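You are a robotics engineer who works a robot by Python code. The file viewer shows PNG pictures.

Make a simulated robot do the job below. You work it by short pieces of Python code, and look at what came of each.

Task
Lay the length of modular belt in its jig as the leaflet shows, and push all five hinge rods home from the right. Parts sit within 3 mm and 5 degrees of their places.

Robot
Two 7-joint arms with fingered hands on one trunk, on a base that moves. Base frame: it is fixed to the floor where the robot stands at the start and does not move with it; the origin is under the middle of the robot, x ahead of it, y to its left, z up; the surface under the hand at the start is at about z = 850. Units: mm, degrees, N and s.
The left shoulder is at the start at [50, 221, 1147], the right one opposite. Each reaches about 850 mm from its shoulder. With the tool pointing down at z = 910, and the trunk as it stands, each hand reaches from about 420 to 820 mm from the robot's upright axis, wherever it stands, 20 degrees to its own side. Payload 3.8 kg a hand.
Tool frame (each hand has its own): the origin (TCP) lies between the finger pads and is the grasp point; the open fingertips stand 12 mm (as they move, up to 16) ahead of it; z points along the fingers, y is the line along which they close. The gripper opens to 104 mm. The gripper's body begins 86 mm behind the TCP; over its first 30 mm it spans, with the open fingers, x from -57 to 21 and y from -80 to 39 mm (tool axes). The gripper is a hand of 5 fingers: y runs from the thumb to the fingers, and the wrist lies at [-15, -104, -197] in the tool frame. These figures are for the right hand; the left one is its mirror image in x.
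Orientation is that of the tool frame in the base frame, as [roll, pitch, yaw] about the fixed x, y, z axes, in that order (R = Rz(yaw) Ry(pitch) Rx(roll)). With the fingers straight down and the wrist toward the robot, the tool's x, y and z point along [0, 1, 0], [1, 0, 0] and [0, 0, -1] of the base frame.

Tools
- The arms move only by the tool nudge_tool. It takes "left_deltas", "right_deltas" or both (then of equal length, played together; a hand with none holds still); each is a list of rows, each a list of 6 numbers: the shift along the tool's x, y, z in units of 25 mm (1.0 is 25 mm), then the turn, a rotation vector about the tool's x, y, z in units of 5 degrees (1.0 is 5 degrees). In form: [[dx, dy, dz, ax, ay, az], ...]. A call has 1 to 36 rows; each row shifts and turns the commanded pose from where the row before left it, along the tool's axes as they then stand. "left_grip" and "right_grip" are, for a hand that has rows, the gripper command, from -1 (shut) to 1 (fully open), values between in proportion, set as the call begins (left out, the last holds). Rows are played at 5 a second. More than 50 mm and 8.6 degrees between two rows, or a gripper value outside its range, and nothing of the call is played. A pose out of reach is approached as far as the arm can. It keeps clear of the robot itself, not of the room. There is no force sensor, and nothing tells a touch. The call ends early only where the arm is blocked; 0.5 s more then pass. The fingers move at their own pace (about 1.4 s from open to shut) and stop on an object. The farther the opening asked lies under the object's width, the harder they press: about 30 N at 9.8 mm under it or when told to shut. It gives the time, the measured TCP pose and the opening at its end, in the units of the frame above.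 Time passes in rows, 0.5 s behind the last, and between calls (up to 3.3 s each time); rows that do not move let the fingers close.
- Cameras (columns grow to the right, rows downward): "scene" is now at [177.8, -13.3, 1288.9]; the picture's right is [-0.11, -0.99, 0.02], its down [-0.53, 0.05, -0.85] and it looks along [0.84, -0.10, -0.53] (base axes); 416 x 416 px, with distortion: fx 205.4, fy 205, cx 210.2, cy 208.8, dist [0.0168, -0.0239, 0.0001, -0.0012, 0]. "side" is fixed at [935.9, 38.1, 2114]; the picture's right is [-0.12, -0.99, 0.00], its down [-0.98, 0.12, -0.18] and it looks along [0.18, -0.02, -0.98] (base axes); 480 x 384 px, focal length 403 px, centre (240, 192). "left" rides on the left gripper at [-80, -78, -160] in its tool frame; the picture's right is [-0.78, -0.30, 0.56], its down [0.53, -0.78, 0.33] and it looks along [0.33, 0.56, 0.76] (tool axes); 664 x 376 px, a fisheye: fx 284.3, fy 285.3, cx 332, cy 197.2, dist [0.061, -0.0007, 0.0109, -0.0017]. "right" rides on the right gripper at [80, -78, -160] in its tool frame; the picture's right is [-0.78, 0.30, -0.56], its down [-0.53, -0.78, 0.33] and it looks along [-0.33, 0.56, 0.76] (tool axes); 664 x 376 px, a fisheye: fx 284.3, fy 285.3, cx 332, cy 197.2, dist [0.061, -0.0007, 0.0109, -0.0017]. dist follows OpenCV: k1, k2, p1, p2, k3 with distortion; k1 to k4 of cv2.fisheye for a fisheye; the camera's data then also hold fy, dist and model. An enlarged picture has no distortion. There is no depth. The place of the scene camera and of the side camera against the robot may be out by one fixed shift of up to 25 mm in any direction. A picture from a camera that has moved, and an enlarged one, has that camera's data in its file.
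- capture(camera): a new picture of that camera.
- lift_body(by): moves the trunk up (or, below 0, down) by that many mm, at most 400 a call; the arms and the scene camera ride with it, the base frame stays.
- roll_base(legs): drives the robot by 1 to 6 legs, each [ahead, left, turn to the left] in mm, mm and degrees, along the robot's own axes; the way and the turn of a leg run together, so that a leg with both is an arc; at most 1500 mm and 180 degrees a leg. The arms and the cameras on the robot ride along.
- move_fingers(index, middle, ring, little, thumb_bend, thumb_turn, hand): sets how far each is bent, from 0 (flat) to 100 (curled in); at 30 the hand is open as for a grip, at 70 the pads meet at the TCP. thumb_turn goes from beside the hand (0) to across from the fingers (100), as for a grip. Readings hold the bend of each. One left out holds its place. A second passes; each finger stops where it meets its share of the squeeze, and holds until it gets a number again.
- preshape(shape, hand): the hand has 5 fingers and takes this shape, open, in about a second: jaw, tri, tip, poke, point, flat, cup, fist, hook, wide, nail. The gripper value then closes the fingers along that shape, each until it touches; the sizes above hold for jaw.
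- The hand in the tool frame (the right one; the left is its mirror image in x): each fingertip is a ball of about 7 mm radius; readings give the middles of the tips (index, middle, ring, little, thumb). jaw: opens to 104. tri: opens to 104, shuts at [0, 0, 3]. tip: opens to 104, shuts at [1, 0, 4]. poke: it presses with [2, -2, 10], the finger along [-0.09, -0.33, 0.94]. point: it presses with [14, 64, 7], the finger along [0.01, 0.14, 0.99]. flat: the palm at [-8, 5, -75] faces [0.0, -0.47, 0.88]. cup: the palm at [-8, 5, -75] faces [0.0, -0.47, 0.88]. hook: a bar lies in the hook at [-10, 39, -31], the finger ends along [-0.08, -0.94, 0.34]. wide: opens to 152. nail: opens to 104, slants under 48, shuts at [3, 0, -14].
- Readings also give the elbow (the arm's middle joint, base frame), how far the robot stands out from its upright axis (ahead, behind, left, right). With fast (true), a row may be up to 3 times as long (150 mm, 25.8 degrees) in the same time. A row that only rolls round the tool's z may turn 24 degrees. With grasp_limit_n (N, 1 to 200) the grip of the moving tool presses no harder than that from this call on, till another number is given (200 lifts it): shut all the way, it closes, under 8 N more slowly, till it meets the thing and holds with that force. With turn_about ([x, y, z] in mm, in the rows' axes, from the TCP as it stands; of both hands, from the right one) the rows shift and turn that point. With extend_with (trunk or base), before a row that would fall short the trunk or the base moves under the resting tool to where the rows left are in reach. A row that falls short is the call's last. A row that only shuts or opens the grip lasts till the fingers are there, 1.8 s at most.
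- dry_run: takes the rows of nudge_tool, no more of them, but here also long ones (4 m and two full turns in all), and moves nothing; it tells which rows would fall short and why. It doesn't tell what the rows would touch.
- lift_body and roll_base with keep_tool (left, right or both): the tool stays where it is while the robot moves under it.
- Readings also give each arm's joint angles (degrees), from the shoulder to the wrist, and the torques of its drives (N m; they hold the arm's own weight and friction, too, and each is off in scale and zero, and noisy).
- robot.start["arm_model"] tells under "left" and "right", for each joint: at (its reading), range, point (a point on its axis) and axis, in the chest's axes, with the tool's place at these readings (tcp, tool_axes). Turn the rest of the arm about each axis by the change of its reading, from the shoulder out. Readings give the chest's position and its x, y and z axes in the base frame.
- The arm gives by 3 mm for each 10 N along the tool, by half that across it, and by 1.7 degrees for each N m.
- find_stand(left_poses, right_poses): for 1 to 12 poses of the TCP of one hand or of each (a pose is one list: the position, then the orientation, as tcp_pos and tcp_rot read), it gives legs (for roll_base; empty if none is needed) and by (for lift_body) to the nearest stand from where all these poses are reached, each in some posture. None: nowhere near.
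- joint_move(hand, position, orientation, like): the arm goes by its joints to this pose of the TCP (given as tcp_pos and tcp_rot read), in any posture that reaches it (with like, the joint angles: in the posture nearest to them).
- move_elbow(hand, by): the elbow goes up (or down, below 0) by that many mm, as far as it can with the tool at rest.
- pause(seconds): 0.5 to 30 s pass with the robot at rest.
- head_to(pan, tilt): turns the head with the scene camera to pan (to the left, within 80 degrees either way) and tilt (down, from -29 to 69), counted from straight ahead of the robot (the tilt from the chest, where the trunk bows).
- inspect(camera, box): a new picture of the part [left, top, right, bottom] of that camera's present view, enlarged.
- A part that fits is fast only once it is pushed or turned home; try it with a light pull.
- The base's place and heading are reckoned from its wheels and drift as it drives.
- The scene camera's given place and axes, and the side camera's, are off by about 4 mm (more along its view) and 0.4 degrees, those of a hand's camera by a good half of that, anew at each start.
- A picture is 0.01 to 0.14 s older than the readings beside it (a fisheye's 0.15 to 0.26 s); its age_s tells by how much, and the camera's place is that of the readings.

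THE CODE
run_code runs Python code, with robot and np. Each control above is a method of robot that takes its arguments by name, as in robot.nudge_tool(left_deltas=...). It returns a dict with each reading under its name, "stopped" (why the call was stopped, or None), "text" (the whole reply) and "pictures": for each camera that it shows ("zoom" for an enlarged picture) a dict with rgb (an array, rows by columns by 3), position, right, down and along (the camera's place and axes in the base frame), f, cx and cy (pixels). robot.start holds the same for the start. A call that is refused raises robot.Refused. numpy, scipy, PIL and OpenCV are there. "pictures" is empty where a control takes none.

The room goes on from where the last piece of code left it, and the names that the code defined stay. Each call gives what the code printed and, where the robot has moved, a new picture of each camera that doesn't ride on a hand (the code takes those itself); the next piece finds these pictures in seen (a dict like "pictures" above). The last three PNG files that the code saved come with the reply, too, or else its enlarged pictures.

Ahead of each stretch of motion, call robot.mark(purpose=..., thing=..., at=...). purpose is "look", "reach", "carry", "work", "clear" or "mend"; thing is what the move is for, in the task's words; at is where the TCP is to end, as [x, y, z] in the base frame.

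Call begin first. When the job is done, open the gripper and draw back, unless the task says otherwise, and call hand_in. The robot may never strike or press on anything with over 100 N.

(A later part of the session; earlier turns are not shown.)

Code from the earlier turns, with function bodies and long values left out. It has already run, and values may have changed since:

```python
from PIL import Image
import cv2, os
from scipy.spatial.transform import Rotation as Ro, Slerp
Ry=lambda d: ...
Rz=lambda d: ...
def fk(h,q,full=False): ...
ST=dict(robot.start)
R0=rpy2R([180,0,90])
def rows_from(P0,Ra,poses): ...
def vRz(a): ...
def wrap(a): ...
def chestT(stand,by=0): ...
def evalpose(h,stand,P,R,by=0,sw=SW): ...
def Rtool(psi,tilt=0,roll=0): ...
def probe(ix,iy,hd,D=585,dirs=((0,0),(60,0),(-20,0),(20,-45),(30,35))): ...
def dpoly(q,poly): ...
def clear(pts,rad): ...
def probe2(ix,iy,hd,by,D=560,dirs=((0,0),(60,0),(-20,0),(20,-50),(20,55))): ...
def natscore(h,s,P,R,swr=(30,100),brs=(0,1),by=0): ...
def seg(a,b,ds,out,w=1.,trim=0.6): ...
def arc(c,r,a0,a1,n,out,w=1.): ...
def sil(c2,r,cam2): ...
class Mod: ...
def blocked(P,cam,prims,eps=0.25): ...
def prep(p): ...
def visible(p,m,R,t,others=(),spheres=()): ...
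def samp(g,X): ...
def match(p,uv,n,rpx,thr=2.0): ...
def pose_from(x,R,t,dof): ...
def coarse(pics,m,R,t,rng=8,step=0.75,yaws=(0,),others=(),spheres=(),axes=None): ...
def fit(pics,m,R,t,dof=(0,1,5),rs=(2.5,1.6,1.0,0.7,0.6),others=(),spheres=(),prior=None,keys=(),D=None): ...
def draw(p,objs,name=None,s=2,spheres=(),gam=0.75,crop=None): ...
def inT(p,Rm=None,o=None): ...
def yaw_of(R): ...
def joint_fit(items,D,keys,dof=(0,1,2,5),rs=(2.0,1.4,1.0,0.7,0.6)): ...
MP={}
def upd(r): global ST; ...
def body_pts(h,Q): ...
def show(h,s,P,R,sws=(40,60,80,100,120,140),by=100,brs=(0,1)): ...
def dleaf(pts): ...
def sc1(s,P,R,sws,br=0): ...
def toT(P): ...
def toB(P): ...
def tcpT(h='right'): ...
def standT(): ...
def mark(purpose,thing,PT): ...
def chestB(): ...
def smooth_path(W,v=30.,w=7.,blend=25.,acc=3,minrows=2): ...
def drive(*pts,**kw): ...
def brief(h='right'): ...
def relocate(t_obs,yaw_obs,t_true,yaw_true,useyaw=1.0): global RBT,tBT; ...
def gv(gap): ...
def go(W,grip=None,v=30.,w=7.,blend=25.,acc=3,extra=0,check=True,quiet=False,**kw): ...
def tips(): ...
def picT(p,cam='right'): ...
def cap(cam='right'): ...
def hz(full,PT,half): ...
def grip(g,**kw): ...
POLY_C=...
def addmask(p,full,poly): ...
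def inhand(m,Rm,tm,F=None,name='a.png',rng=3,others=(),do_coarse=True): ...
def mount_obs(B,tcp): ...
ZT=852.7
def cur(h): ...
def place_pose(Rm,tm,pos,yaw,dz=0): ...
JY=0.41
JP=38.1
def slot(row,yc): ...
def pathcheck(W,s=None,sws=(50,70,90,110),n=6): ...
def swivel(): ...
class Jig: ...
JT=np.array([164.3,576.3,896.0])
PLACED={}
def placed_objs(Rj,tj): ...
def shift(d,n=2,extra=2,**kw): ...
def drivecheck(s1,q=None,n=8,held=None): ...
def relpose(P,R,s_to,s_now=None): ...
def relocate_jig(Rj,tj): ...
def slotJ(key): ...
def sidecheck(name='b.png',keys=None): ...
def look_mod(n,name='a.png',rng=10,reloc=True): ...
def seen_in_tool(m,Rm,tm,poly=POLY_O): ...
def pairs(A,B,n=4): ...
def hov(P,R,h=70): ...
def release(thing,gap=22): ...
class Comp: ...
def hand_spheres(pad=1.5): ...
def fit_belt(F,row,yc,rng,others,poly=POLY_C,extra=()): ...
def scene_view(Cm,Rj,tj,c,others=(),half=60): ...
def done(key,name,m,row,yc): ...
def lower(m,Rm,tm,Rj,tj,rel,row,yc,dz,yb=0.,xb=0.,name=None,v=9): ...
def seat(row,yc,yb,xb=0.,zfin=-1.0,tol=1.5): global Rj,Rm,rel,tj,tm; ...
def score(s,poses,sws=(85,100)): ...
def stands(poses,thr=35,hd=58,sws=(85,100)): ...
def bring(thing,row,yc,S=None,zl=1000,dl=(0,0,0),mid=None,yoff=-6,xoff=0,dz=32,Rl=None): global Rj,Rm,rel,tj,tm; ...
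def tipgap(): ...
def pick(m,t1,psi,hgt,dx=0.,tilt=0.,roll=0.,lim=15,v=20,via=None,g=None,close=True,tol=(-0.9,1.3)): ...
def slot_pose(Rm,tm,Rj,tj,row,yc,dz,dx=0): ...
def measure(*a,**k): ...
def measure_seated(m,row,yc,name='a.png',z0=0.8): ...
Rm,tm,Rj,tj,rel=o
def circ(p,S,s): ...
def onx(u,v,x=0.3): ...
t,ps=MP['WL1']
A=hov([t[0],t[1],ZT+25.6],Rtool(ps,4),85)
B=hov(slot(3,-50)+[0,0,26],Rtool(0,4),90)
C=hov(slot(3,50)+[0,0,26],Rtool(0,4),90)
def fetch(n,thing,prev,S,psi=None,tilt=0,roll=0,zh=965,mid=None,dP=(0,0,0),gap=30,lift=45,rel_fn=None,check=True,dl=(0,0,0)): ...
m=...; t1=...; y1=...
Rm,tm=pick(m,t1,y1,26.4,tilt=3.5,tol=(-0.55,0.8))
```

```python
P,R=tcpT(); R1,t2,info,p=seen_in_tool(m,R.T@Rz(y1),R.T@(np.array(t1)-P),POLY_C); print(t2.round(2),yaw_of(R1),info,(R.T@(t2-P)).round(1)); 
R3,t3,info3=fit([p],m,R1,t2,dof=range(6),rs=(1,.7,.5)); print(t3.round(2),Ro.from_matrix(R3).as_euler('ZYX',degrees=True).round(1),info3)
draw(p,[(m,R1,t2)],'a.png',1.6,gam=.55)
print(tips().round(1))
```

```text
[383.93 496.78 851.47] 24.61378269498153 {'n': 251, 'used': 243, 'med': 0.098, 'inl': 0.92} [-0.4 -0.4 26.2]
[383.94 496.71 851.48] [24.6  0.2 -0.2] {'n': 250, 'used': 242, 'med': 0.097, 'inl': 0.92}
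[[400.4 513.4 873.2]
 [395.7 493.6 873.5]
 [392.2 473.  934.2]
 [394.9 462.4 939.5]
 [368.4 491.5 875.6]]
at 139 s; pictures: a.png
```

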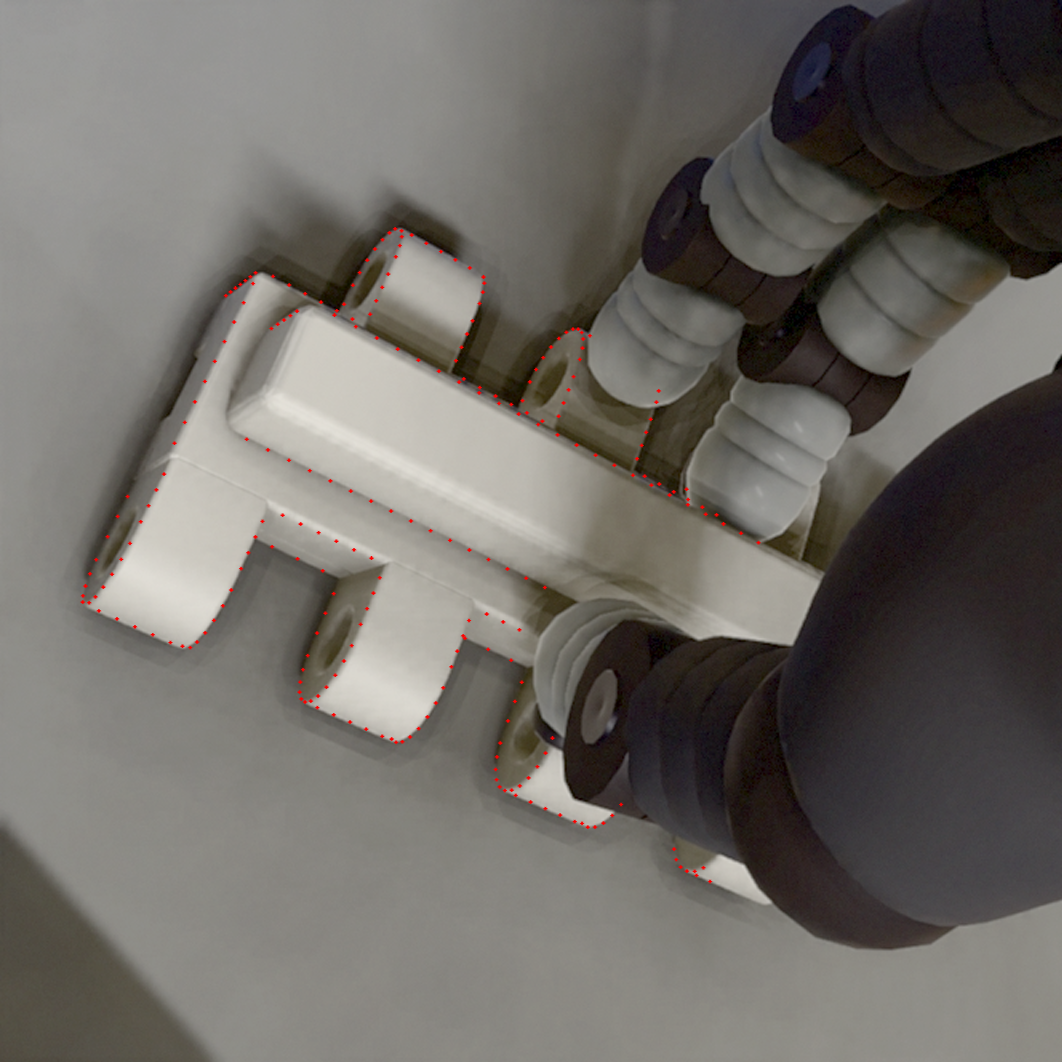

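```python
y1=24.4; Pn=np.array([384.3,497.4,879.7])
mark('mend','long white module for row 3',Pn)
go([(Pn,Rtool(y1,3.5))],grip=gv(27),extra=1)
grip(-1,grasp_limit_n=15); print(tipgap())
P,R=tcpT(); Rm,tm=R.T@Rz(y1),R.T@(np.array([384,497,851.5])-P)
Rm,tm,p=inhand(m,Rm,tm)
```

```text
t 139.6 tcpT [383.9 498.5 880.3] ypr [24.7  3.4  0.1] gap 27.4 q [66.1, 59.9, -77.6, 47.8, 71.3, -42.4, 29.1] elbT [  61.  245. 1178.]
gap 10.5 [[8.1, 13.4, 4.3], [-8.8, 10.0, 4.6]] [-0.4, -12.0, 3.1] [65.0, 68.0, 96.0, 97.0, 66.0, 100.0] t 140.9
23.7
in hand: t [ 2.69  1.08 29.56] rot(world-ish ypr) [-5.8   2.2  -2.23] {'n': 255, 'used': 138, 'med': 0.182, 'inl': 0.4}
at 141 s; pictures: scene, side, a.png
```

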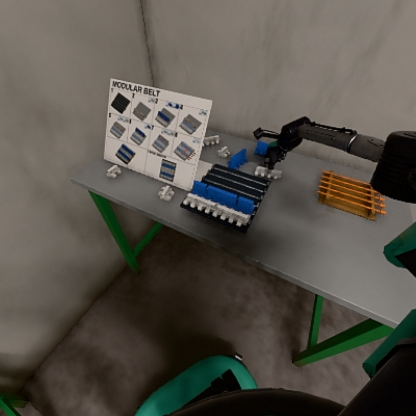

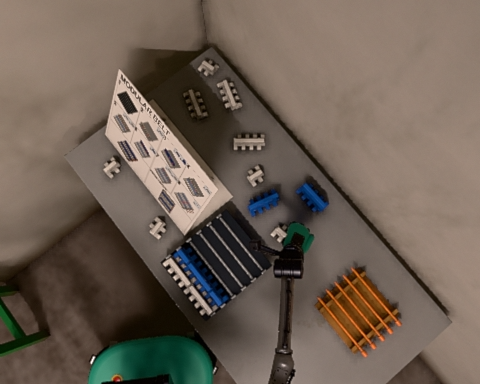

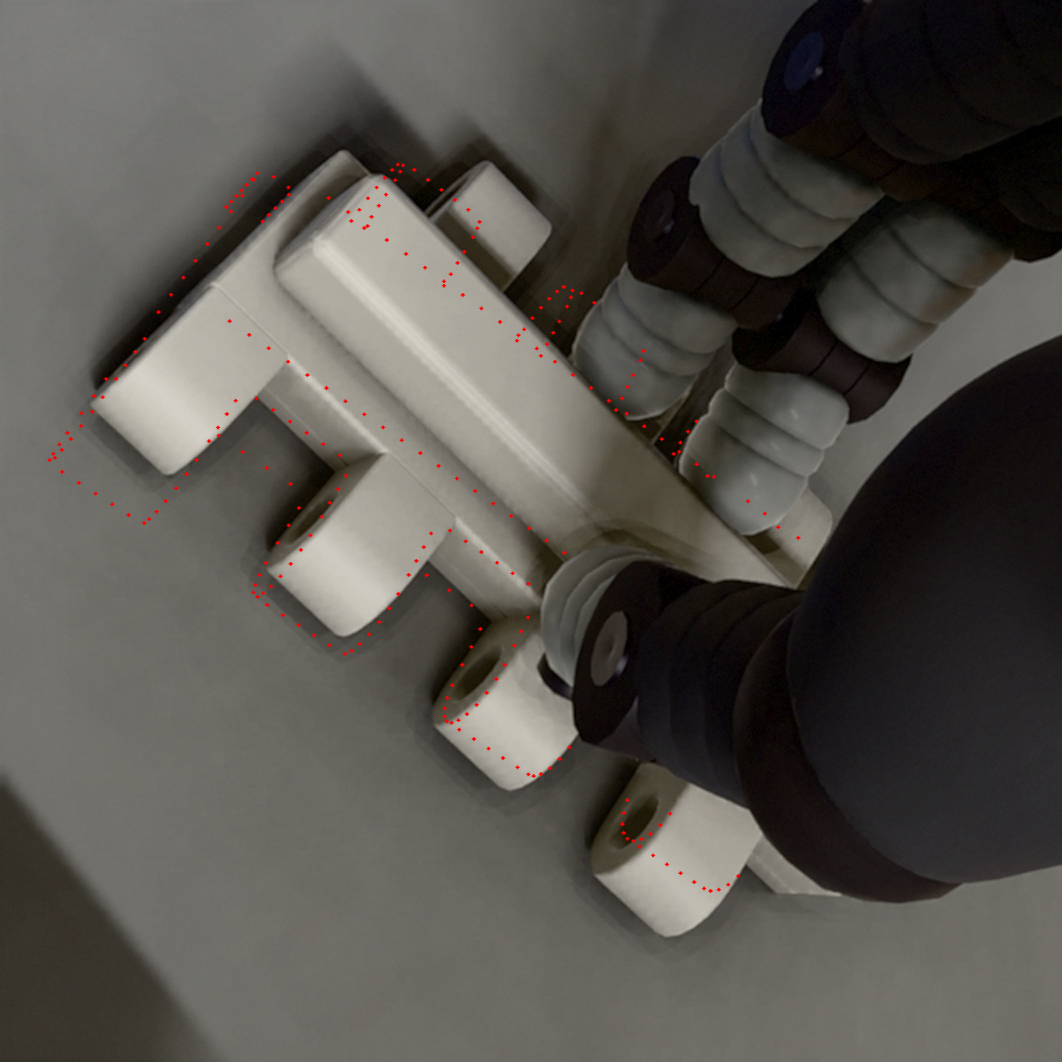

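```python
F=cap(); P,R=tcpT(); p=addmask(hz(F,P+[0,5,-12],58),F,POLY_C)
R1,t2=coarse([p],m,Rz(y1),np.array([384,497,852.]),rng=6,step=.8,yaws=range(-18,3,2))
R1,t2,info=fit([p],m,R1,t2,dof=range(6),rs=(2.5,1.8,1.2,.8,.6,.5)); print(t2.round(2),Ro.from_matrix(R1).as_euler('ZYX',degrees=True).round(1),info,(R.T@(t2-P)).round(1),F.get('age_s'))
draw(p,[(m,R1,t2)],'a.png',1.6,gam=.55)
r=robot.capture(camera='right'); print({k:r[k] for k in r if 'right' in k and k!='pictures'}, r.get('time_s'))
```

```text
[383.   497.91 851.75] [10.4 -0.1  0.1] {'n': 251, 'used': 243, 'med': 0.1, 'inl': 0.88} [ 0.1  0.6 28.6] 0.226
{} None
at 141 s; pictures: a.png
```

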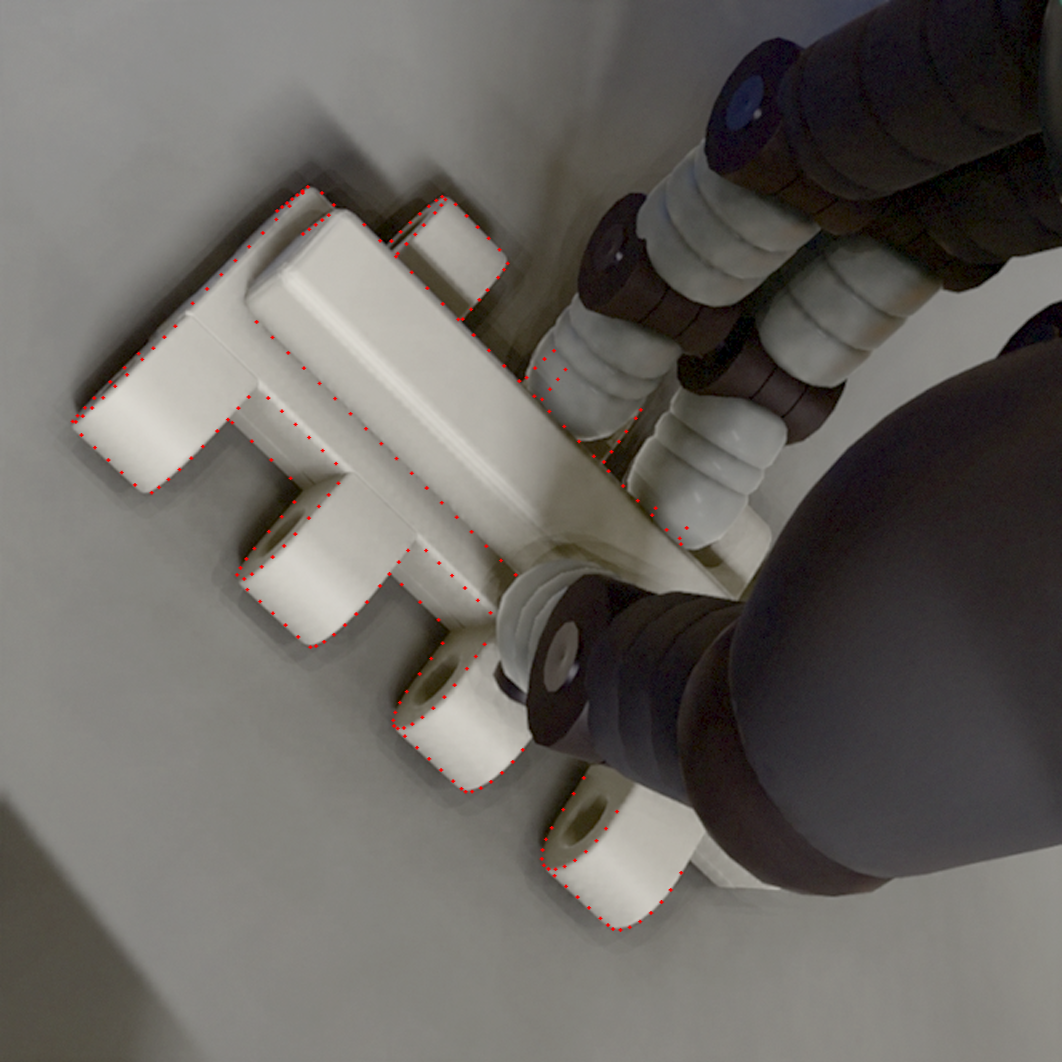

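```python
def inhand(m,Rm,tm,F=None,name='a.png',rng=3,others=(),do_coarse=True,yaws=(-2,0,2)):
    F=F or cap(); P,R=tcpT(); R0_,t0_=R@Rm,R@tm+P
    c=t0_+R0_@[0,8 if m.n==4 else 0,14 if m.kind[0]=='W' else 22]
    p=addmask(hz(F,c,55 if m.n==4 else 42),F,POLY_C); best_=None
    for k,(dc,yw,rg) in enumerate(((do_coarse,yaws,rng),(True,range(-16,17,2),4))):
        R1,t1=R0_,t0_
        if dc: R1,t1=coarse([p],m,R1,t1,rng=rg,step=.6,yaws=yw,axes=np.array([p['right'],p['down']]),others=others)
        R1,t1,info=fit([p],m,R1,t1,dof=range(6),rs=(2.5,1.8,1.2,.8,.6,.5),prior=(.1,.1,.1,.05,.05,.05),others=others)
        if best_ is None or info.get('inl',0)>best_[2]['inl']+0.1: best_=(R1,t1,info)
        if best_[2]['inl']>0.65: break
    R1,t1,info=best_
    if name: draw(p,[(m,R1,t1)],name,1.6)
    Rm2,tm2=R.T@R1,R.T@(t1-P)
    print('in hand: t',tm2.round(2),'rot(world-ish ypr)',Ro.from_matrix(R0@Rm2).as_euler('ZYX',degrees=True).round(2),info)
    return Rm2,tm2,p
def _measure(m,Rm,tm,row,yc,name='a.png',rng=6,do_coarse=False,two=False):
    F=cap(); Cm=Comp(list(PLACED.values())); Rm,tm,ph=inhand(m,Rm,tm,F,name=None,do_coarse=do_coarse,others=[(Cm,Rz(JY),JT)]); P,R=tcpT(); held=(m,R@Rm,R@tm+P)
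    Cm,Rj,tj,info=fit_belt(F,row,yc,rng,[held]); q=None
    if two:
        q,inf2=scene_view(Cm,Rj,tj,held[2]+[0,0,18],[held]); sph=hand_spheres()
        R1,t1,inf3=fit([ph,q],m,held[1],held[2],dof=range(6),rs=(2,1.4,1,.7,.5),others=[(Cm,Rj,tj)],spheres=sph); print('  two views: moved',(t1-held[2]).round(2),inf2['inl'],inf3)
        if inf2['inl']>0.45 and inf3['inl']>0.55: held=(m,R1,t1); Rm,tm=R.T@R1,R.T@(t1-P)
    rel=Rj.T@(held[2]-tj)-[(row-3.5)*JP,yc,0]
    print('jig',(tj-JT).round(2),Ro.from_matrix(Rj).as_euler('ZYX',degrees=True).round(2),info,'\n  module-slot',rel.round(2),'ypr',Ro.from_matrix(Rj.T@held[1]).as_euler('ZYX',degrees=True).round(2))
    if name:
        pv=addmask(hz(F,held[2]+[0,10,10],75),F,POLY_C); im=draw(pv,[(Cm,Rj,tj),held],None,1.3,gam=.6)
        if q is not None: im=np.concatenate([im,draw(q,[(Cm,Rj,tj),held],None,im.shape[0]/416,gam=.6,spheres=hand_spheres())[:im.shape[0]]],1)
        Image.fromarray(im).save(name)
    return Rm,tm,Rj,tj,rel
Rm,tm=R.T@R1,R.T@(t2-P); RH=[]
bring('long white module for row 3',3,-50,zl=962,dl=(-25,0,0),yoff=-2,xoff=3)
print(ST['right_fingertips'],ST['right_bend'])
```

```text
t 144.3 tcpT [148.3 525.1 955.2] ypr [14.6  3.6 -0.5] gap 9.8 q [67.3, 77.1, -78.0, 113.4, 45.9, -76.9, 86.6] elbT [  60.  169. 1218.]
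in hand: t [ 0.25  0.29 27.55] rot(world-ish ypr) [-11.24  -0.11   0.1 ] {'n': 250, 'used': 240, 'med': 0.11, 'inl': 0.89}
  two views: moved [ 0.54 -0.26 -0.27] 0.8 {'n': 466, 'used': 464, 'med': 0.172, 'inl': 0.78}
jig [ 0.53 -2.53 -1.1 ] [ 0.43  0.17 -0.02] {'n': 2678, 'used': 2462, 'med': 0.165, 'inl': 0.74} 
  module-slot [ 1.14  0.89 32.41] ypr [ 3.02  2.27 -1.63]
[[8.1, 12.9, 4.1], [-8.2, 10.3, 4.0], [-24.8, -5.0, -66.2], [-37.2, -5.6, -69.9], [0.4, -10.6, 1.8]] [66.0, 68.0, 100.0, 100.0, 66.0, 100.0]
at 144 s; pictures: scene, side, a.png
```

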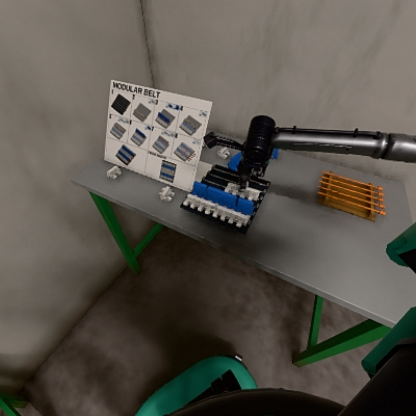

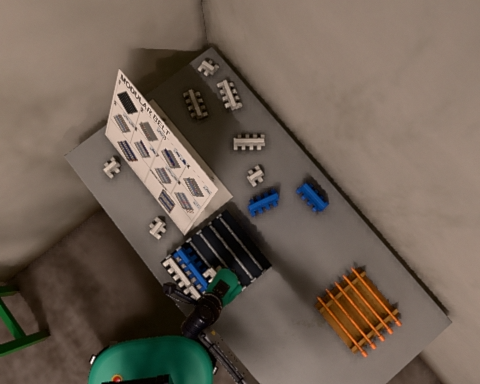

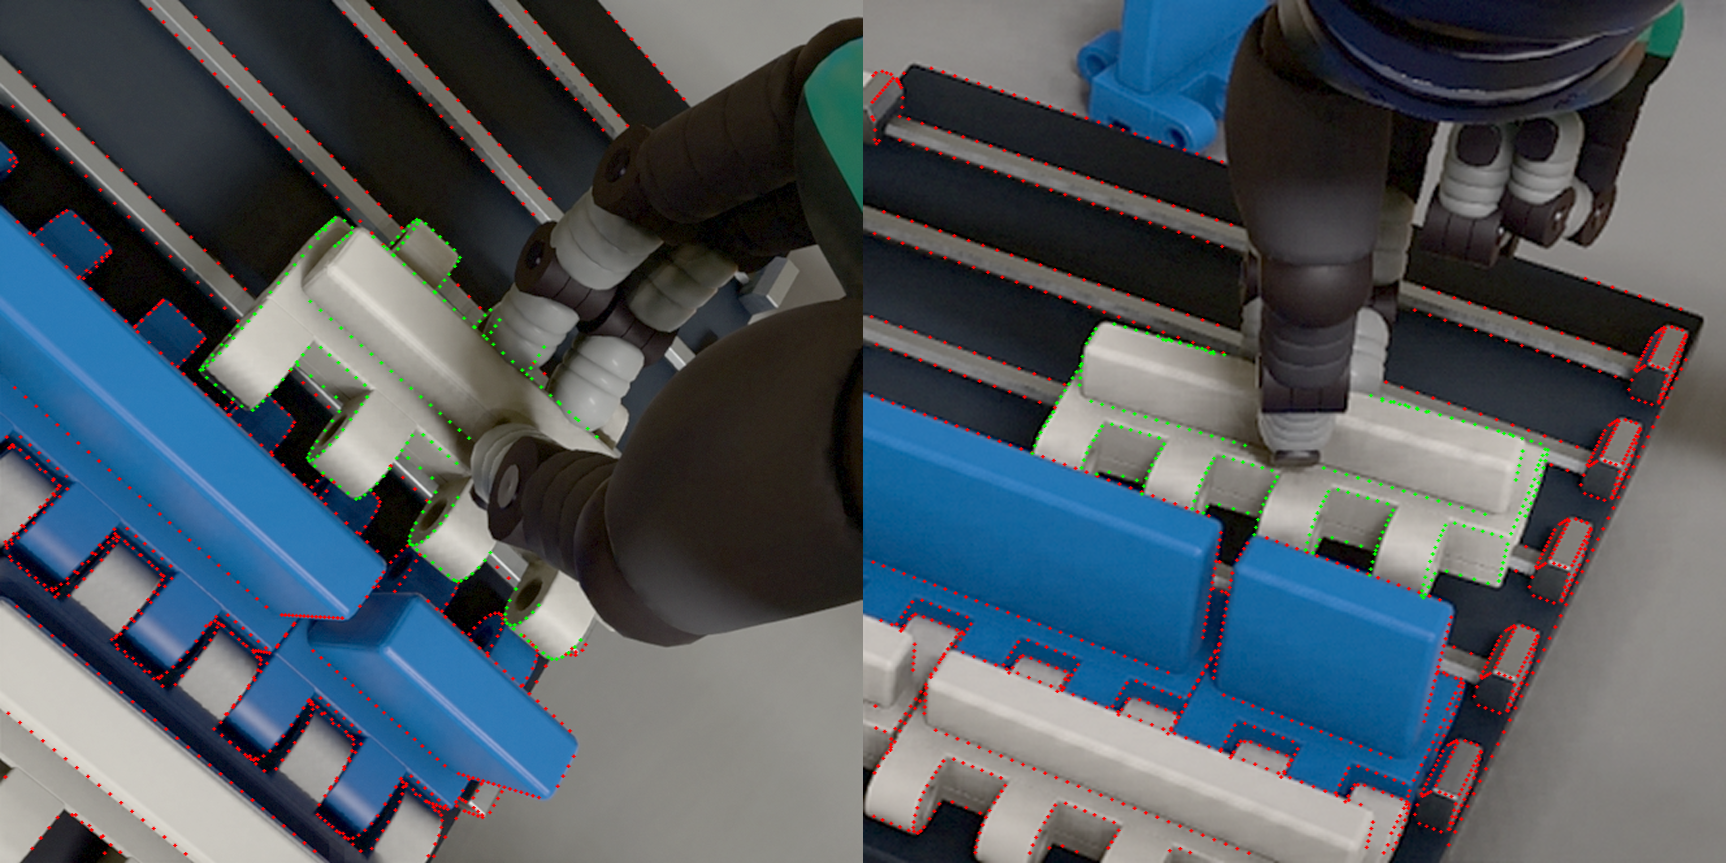

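```python
Rm,tm,Rj,tj,rel=lower(m,Rm,tm,Rj,tj,rel,3,-50,16,yb=0.4,xb=0.3,name='b.png')
print(ST['right_fingertips'],ST['right_bend'])
```

```text
t 145.8 tcpT [145.9 526.9 938.4] ypr [11.6  1.2  1. ] gap 9.6 q [64.8, 76.9, -79.2, 114.5, 40.6, -76.3, 93.6] elbT [  56.  168. 1213.]
in hand: t [ 0.26  0.07 27.96] rot(world-ish ypr) [-10.46   1.37   0.24] {'n': 189, 'used': 177, 'med': 0.074, 'inl': 0.88}
  two views: moved [ 0.24 -0.18 -0.35] 0.8 {'n': 336, 'used': 325, 'med': 0.117, 'inl': 0.76}
jig [-0.45  1.23 -1.25] [0.35 0.24 0.11] {'n': 2630, 'used': 2422, 'med': 0.149, 'inl': 0.78} 
  module-slot [ 0.29 -0.01 15.37] ypr [0.63 2.23 0.65]
[[8.1, 12.9, 4.1], [-8.2, 10.3, 4.0], [-24.8, -5.0, -66.2], [-37.2, -5.6, -69.9], [0.4, -10.6, 1.8]] [66.0, 68.0, 100.0, 100.0, 66.0, 100.0]
at 146 s; pictures: scene, side, b.png
```

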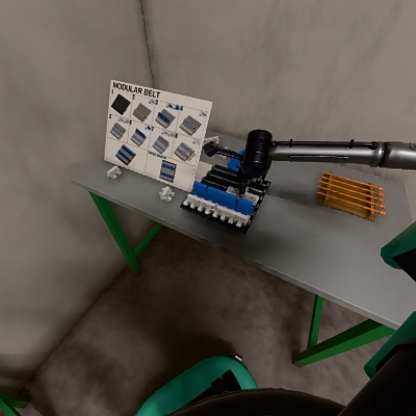

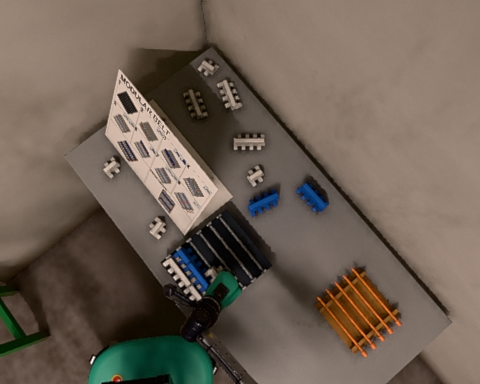

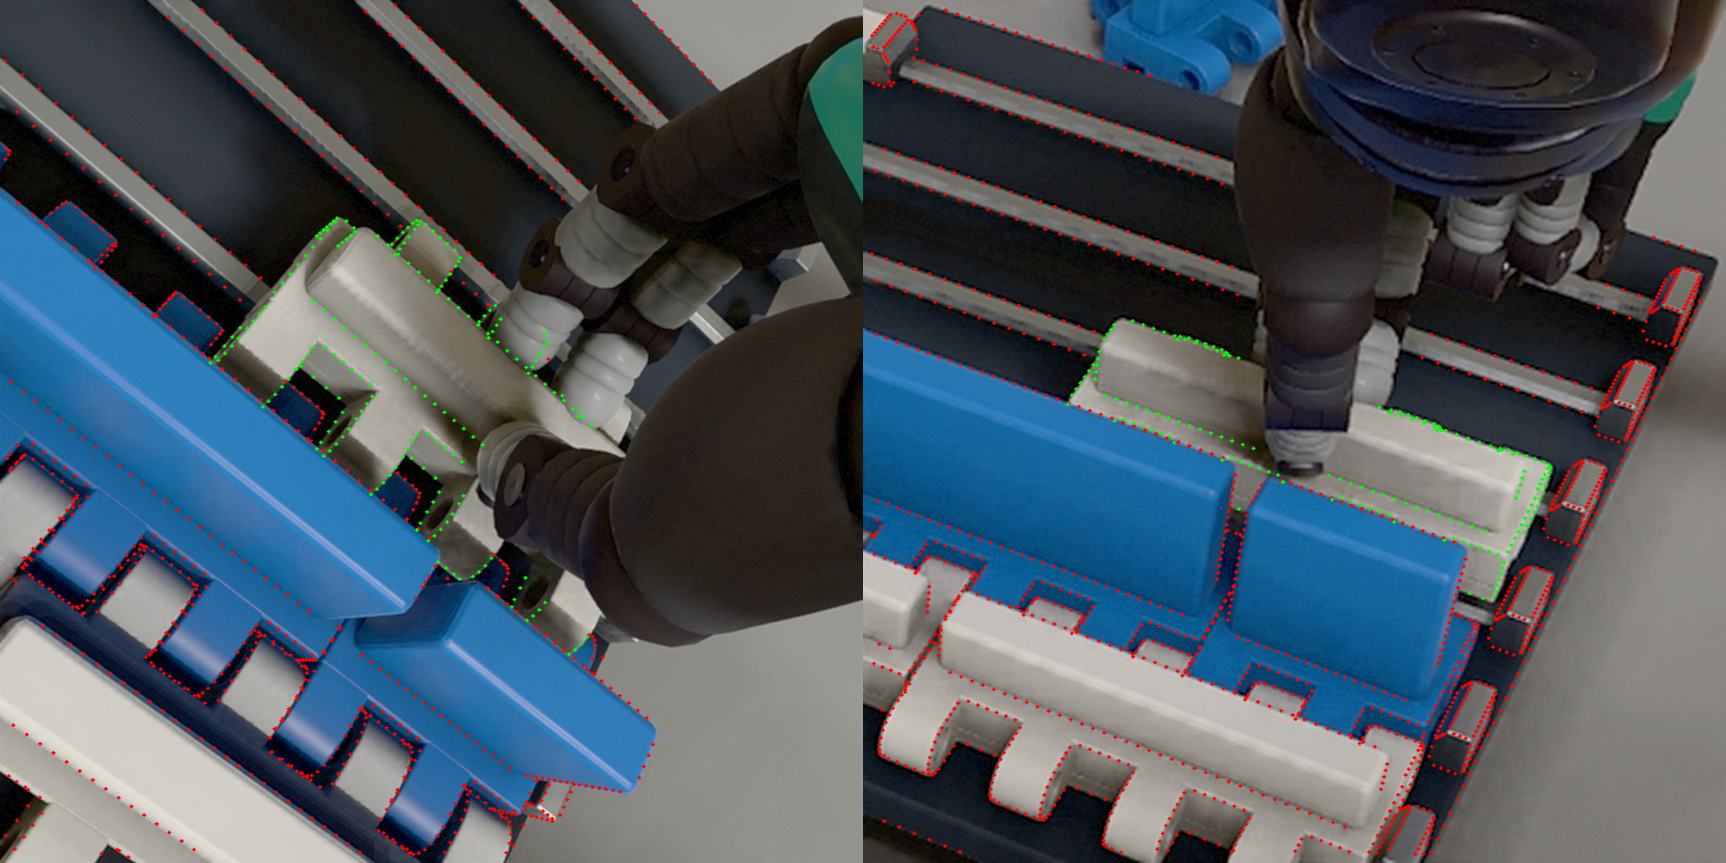

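```python
PB=0.
def slot_pose(Rm,tm,Rj,tj,row,yc,dz,dx=0):
    Ra=Ro.from_matrix([Rm]+RH[-2:]).mean().as_matrix(); c=np.array([0,0,6.])
    R=Rj@Ry(PB)@Ra.T; return tj+Rj@(np.array([(row-3.5)*JP+dx,yc,dz])+c)-R@(tm+Rm@c),R
PB=1.6; RH=RH[-1:]
Rm,tm,Rj,tj,rel=lower(m,Rm,tm,Rj,tj,rel,3,-50,0.0,yb=0.5,xb=0.1,name='a.png',v=5)
print(ST['right_fingertips'],ST['right_bend'])
```

```text
t 147.7 tcpT [147.  525.7 925.1] ypr [10.8  0.5  0.3] gap 9.6 q [68.5, 75.7, -84.9, 113.6, 39.3, -76.1, 96.1] elbT [  62.  174. 1210.]
in hand: t [ 0.33 -0.24 27.54] rot(world-ish ypr) [-10.52   1.12  -0.24] {'n': 151, 'used': 136, 'med': 0.072, 'inl': 0.79}
  two views: moved [ 0.52 -0.14 -0.87] 0.79 {'n': 223, 'used': 216, 'med': 0.115, 'inl': 0.81}
jig [ 0.59 -0.61 -0.26] [ 0.44  0.1  -0.01] {'n': 2551, 'used': 2361, 'med': 0.152, 'inl': 0.79} 
  module-slot [0.68 0.36 0.92] ypr [-0.05  1.37  0.18]
[[8.1, 12.9, 4.1], [-8.1, 9.9, 3.8], [-24.8, -5.0, -66.2], [-37.2, -5.6, -69.9], [0.4, -10.6, 1.8]] [66.0, 69.0, 100.0, 100.0, 66.0, 100.0]
at 148 s; pictures: scene, side, a.png
```

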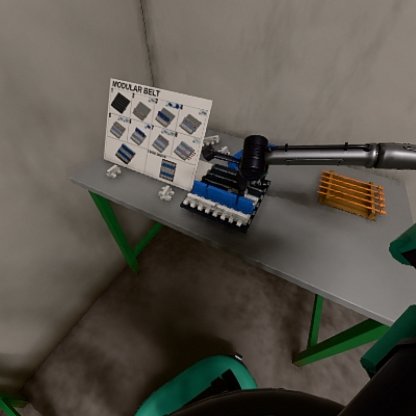

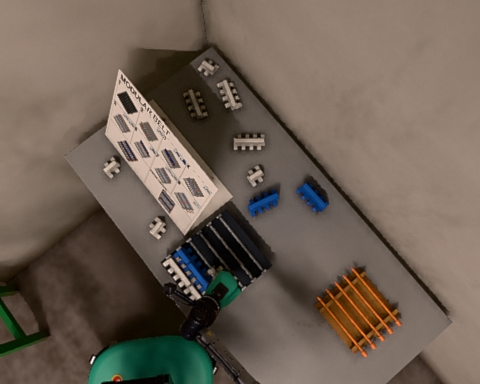

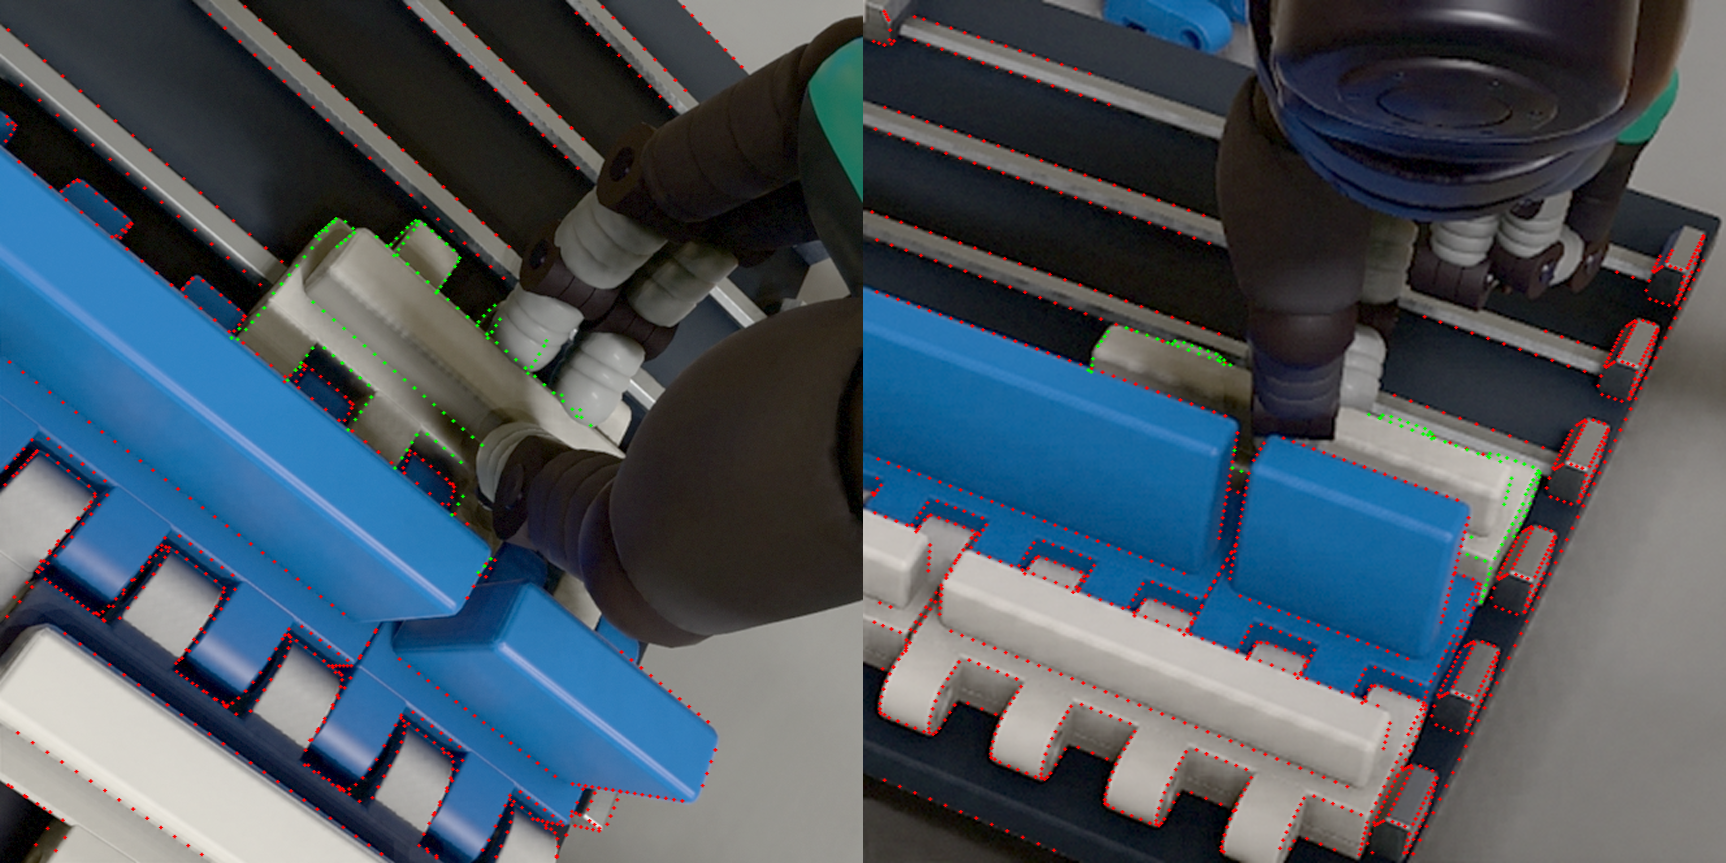

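```python
done('r3R','WL1',m,3,-50)
t,ps=MP['WL2']
A=stands(hov([t[0],t[1],ZT+26],Rtool(ps,1),80),thr=30); B=stands(hov(slot(3,50)+[0,0,26],Rtool(0,1),60),thr=30)
print(A); print(pairs(A,B,8)); print(standT())
```

```text
[(-205, 460, 31), (-205, 495, 42), (-205, 530, 43), (-205, 565, 43), (-205, 600, 42), (-205, 635, 41), (-205, 670, 39), (-205, 705, 34), (-240, 530, 33), (-240, 565, 34), (-240, 600, 33), (-240, 635, 32)]
[(126, (-240, 530, 33), (-345, 460, 35)), (140, (-205, 460, 31), (-345, 460, 35)), (144, (-240, 530, 33), (-380, 495, 34)), (144, (-205, 460, 31), (-345, 425, 35)), (144, (-205, 495, 42), (-345, 460, 35)), (148, (-240, 530, 33), (-345, 425, 35)), (148, (-240, 565, 34), (-345, 460, 35)), (157, (-240, 530, 33), (-380, 460, 47))]
(np.float64(-418.9226678563547), np.float64(337.21514788418506), np.float64(57.641885805782294))
at 148 s; pictures: none, as the robot has not moved
```

```python
def drivesim(Sa,Sb,P,R,sw=92,n=10,at=None):
    "clearance along a drive Sa->Sb with the arm posed as for (P,R) at stand `at` (default Sb)"
    e=evalpose('right',at or Sb,np.array(P,float),R,100,np.array([sw],float))
    if e is None: print('out of reach'); return
    q=e['Q'][e['br']==0][0]; pts,rad,E,W=body_pts('right',q[None]); Pq,Rq=fk('right',q)
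    ex=[Pq+Rq@np.array(v,float) for v in ((0,0,0),(0,45,-25),(-35,30,-35),(0,-30,-30),(45,0,15),(-45,0,15))]
    pts=np.r_[pts[0],ex]; rad=np.r_[rad,18,18,20,16,28,28]; out=[]
    for f in np.linspace(0,1,n+1):
        cp,cr=chestT(np.array(Sa)+(np.array(Sb)-np.array(Sa))*f,100); a,b,c=clear(pts@cr.T+cp,rad); out.append((round(a),round(b)))
    print(q.round(0),out)
S1=(-205,530,57.6)
for dP in ([0,0,0],[10,-30,0],[20,-50,10]):
    drivesim(standT(),S1,np.array([t[0],t[1],960])+dP,Rtool(ps,1))
```

```text
[ 80.  62. -87.  73.  73. -46.  23.] [(36, 288), (34, 267), (39, 245), (37, 224), (20, 202), (-2, 181), (-17, 160), (-9, 138), (10, 117), (30, 95), (51, 74)]
[ 78.  67. -86.  75.  75. -45.  20.] [(67, 278), (61, 257), (63, 235), (59, 214), (32, 192), (6, 171), (-11, 150), (-1, 128), (19, 107), (40, 85), (61, 64)]
[ 79.  70. -85.  76.  77. -46.  17.] [(87, 268), (79, 247), (78, 225), (74, 204), (48, 182), (26, 161), (12, 140), (14, 118), (32, 97), (52, 75), (73, 54)]
at 148 s; pictures: none, as the robot has not moved
```

```python
for dP,psi in (([0,0,50],ps),([0,-15,60],ps),([5,-20,45],ps),([0,0,70],ps),([0,-30,20],25),([0,-30,50],40)):
    print(dP,psi,end=' '); drivesim(standT(),S1,np.array([t[0],t[1],960])+dP,Rtool(psi,1))
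pathcheck([(np.array([t[0],t[1]-15,1020]),Rtool(ps,1)),(np.array([t[0],t[1],879]),Rtool(ps,1))],S1,sws=(80,95,110),n=4)
print(relpose([t[0],t[1]-15,1020],Rtool(ps,1),S1)[0])
```

```text
[0, 0, 50] 51.80929220836141 [ 89.  64. -92.  75.  77. -50.  22.] [(28, 288), (17, 267), (20, 245), (22, 224), (27, 202), (35, 181), (32, 160), (36, 138), (45, 117), (57, 95), (73, 74)]
[0, -15, 60] 51.80929220836141 [ 91.  67. -93.  78.  77. -51.  22.] [(43, 288), (27, 267), (23, 245), (32, 224), (34, 202), (45, 181), (42, 160), (45, 138), (54, 117), (65, 95), (79, 74)]
[5, -20, 45] 51.80929220836141 [ 88.  67. -91.  77.  77. -50.  21.] [(49, 283), (37, 262), (35, 240), (41, 219), (42, 197), (33, 176), (28, 155), (33, 133), (43, 112), (57, 90), (74, 69)]
[0, 0, 70] 51.80929220836141 [ 93.  64. -94.  75.  78. -52.  22.] [(28, 288), (12, 267), (11, 245), (23, 224), (28, 202), (43, 181), (52, 160), (55, 138), (63, 117), (73, 95), (86, 74)]
[0, -30, 20] 25 [ 83.  65. -89.  83.  56. -61.  61.] [(53, 292), (49, 270), (53, 249), (41, 228), (21, 206), (6, 185), (3, 163), (3, 142), (0, 121), (12, 99), (29, 78)]
[0, -30, 50] 40 [ 89.  68. -92.  83.  67. -55.  40.] [(52, 289), (39, 267), (36, 246), (44, 224), (40, 203), (37, 181), (32, 160), (36, 139), (43, 117), (50, 96), (64, 74)]
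[485. 804. 985.] sw80 jm 60 lf 59 | sw95 jm 51 lf 59 | sw110 jm 22 lf 59 wall 80 [ 88.  65. -96.  76.  77. -46.  23.]
[485. 808. 950.] sw80 jm 64 lf 46 | sw95 jm 55 lf 48 | sw110 jm 26 lf 49 wall 80 [ 82.  63. -92.  73.  75. -43.  24.]
[485. 812. 914.] sw80 jm 67 lf 39 | sw95 jm 58 lf 41 | sw110 jm 31 lf 41 wall 80 [ 76.  60. -89.  70.  73. -40.  23.]
[485. 815. 879.] sw80 jm 63 lf 43 | sw95 jm 60 lf 43 | sw110 jm 35 lf 42 wall 80 [ 71.  57. -87.  65.  72. -37.  23.]
[ 270.56  607.99 1020.  ]
at 148 s; pictures: none, as the robot has not moved
```

```python
def release_soft(thing,df=8,dt=1.6):
    mark('clear',thing,tcpT()[0]+[0,0,50]); b=ST['right_bend']
    r=upd(robot.move_fingers(hand='right',index=b[0]-df+1,middle=b[1]-df,thumb_bend=b[4]-dt)); print('released',r['right_fingertips'],r['right_bend'],r['time_s'])
def pick(m,t1,psi,hgt,dx=0.,tilt=0.,roll=0.,lim=15,v=20,via=None,g=None,close=True,tol=(-0.9,1.2)):
    R=Rtool(psi,tilt,roll); off=np.array([0,0,hgt])+Rz(psi)@[0,dx,0]; t1=np.array([t1[0],t1[1],ZT]); P=t1+off
    W=(list(via) if via is not None else [])+([(P+[0,0,28],R)] if tcpT()[0][2]>P[2]+40 else [])+[(P+[0,0,0.3],R)]
    go(W,v=v,blend=14,acc=2.5,extra=2,grip=g)
    P,R=tcpT(); R1,t2,info,p=seen_in_tool(m,R.T@Rz(psi),R.T@(t1-P)); e=Rz(psi).T@(P-t2-off); ek=P[2]-ZT-hgt
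    print('grasp error (across, along, up)',e.round(1),'kinematic',round(ek,1),'yaw',round(wrap(2*(yaw_of(R1)-psi))/2,1),info); e[2]=0.5*(ek+e[2]-1.4) if info['inl']>0.5 else ek
    if e[2]<tol[0] or e[2]>tol[1] or (info['inl']>0.5 and abs(e[0])>2.2): shift(-Rz(psi)@(e*[1,0,0.8]),extra=0); P,R=tcpT()
    Rm=R.T@R1; tm=R.T@(t2-P); tm[1]=0
    if close:
        grip(-1,grasp_limit_n=lim)
        if not 19<tipgap()<25.5: raise RuntimeError('grasp not on the rib')
    return Rm,tm
m,t1,y1,info=fetch('WL2','long white module for row 3','long white module',S1,tilt=1,zh=1015,dP=(8,-28,0),lift=50,gap=None,rel_fn=release_soft,dl=(2,0,0))
```

```text
released [[8.1, 22.7, 3.0], [-6.2, 18.0, 3.8], [-24.8, -5.0, -66.2], [-37.2, -5.6, -69.9], [-2.1, -14.4, 1.8]] [59.0, 61.0, 100.0, 100.0, 64.0, 100.0] 149.0
t 151.4 tcpT [ 279.3  596.6 1014.9] ypr [52.1  1.3 -0.1] gap 22.9 q [78.9, 67.3, -77.2, 75.9, 74.7, -54.3, 17.3] elbT [  68.  222. 1225.]
r1L dx -0.15 dy -0.17 yaw -0.11 0.8
r1R dx -0.34 dy -0.62 yaw -0.02 0.8
r2L dx 0.02 dy 0.01 yaw -0.10 0.62
r2M dx -0.37 dy 0.21 yaw 0.31 0.62
r2R dx -0.46 dy 0.70 yaw 0.30 0.68
r3R dx -0.26 dy 1.53 yaw 0.09 0.49
drive clearance (leaflet, wall): [(60, 273), (46, 246), (46, 219), (54, 193), (45, 166), (42, 139), (53, 112), (69, 85), (89, 59)]
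drive [[277.0, -78.0, 0.0]] -> [-210.4  531.1   57.6] t 154.4
t 154.9 tcpT [ 490.8  787.7 1013.4] ypr [51.9  1.2 -0.2] gap 22.9 q [78.9, 67.3, -77.2, 76.1, 74.5, -54.3, 17.6] elbT [ 281.  415. 1224.]
WL2 offset [-0.18  3.05 -1.42] yaw -0.02 {'n': 426, 'used': 424, 'med': 0.093, 'inl': 0.94}
at 155 s; pictures: scene, side, b.png, a.png
```

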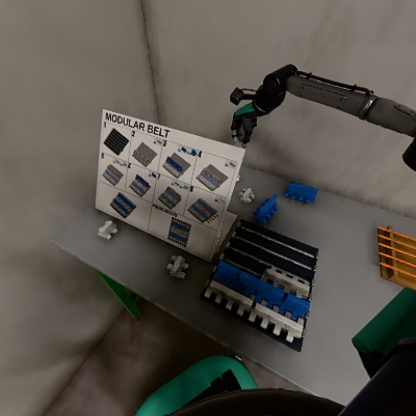

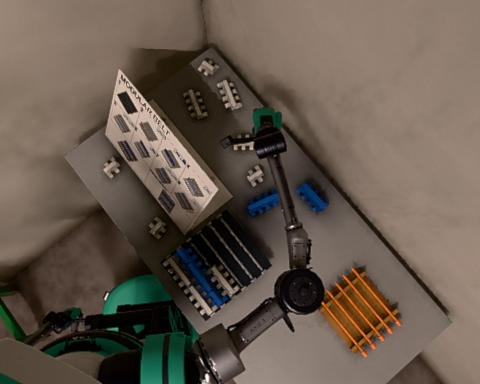

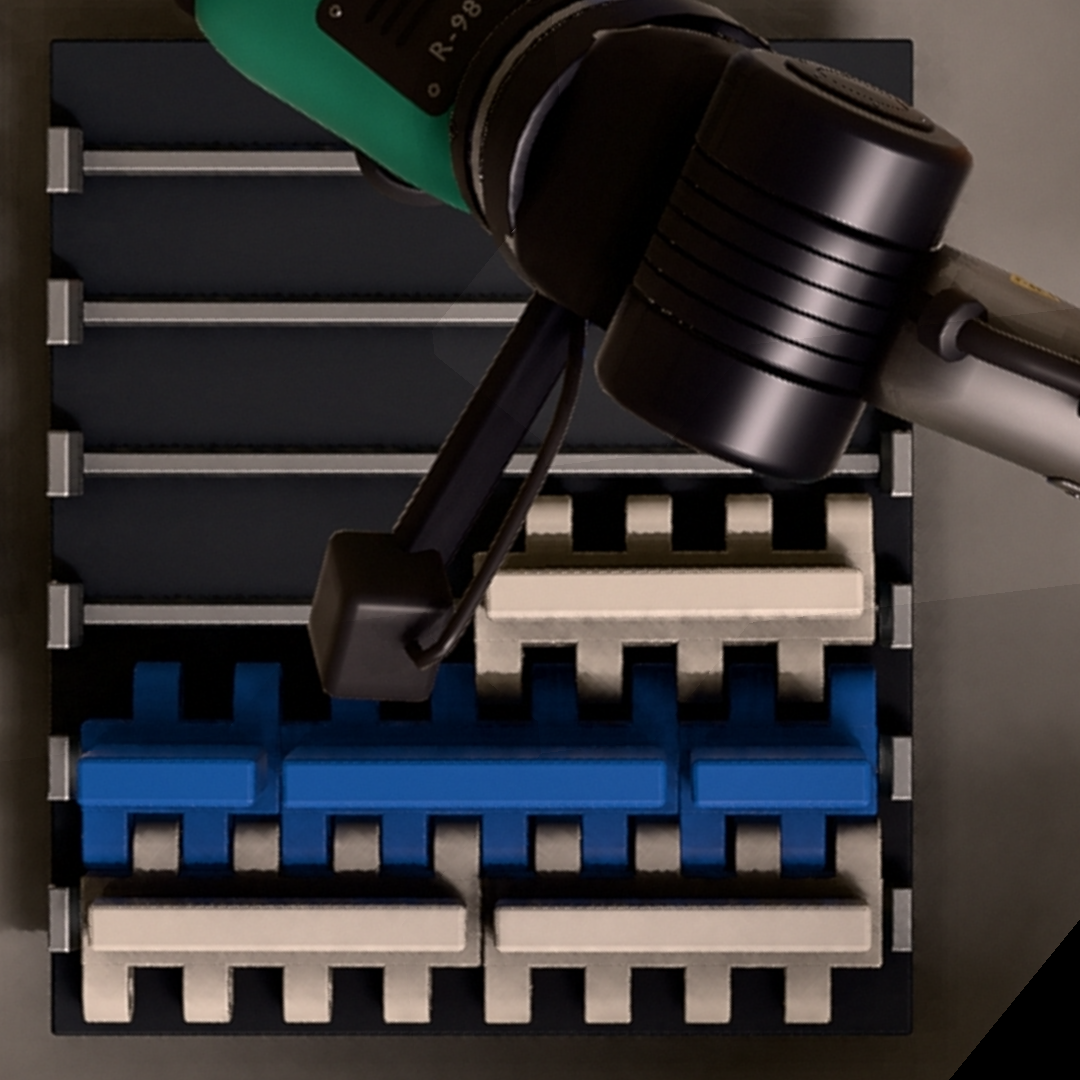

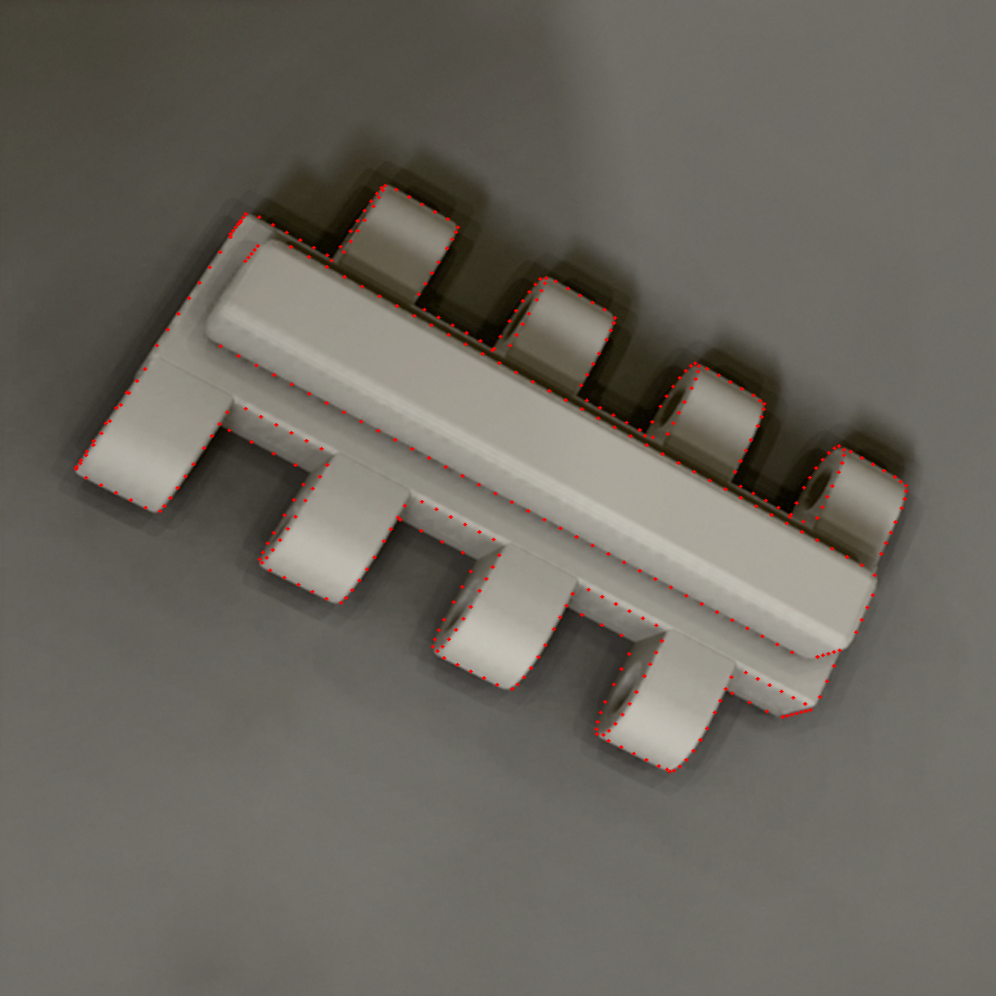

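```python
sidecheck()
im=np.array(Image.open('b.png')); Image.fromarray(cv2.resize(im[440:900,40:940],None,fx=2,fy=2,interpolation=cv2.INTER_CUBIC)).save('b.png')
```

```text
r1L dx -0.21 dy -0.10 yaw -0.09 0.75
r1R dx -0.36 dy -0.63 yaw 0.04 0.79
r2L dx 0.01 dy 0.11 yaw -0.04 0.54
r2M dx -0.31 dy 0.30 yaw 0.38 0.59
r2R dx -0.49 dy 0.72 yaw 0.33 0.68
r3R dx -0.22 dy 1.54 yaw 0.04 0.45
at 155 s; pictures: b.png
```

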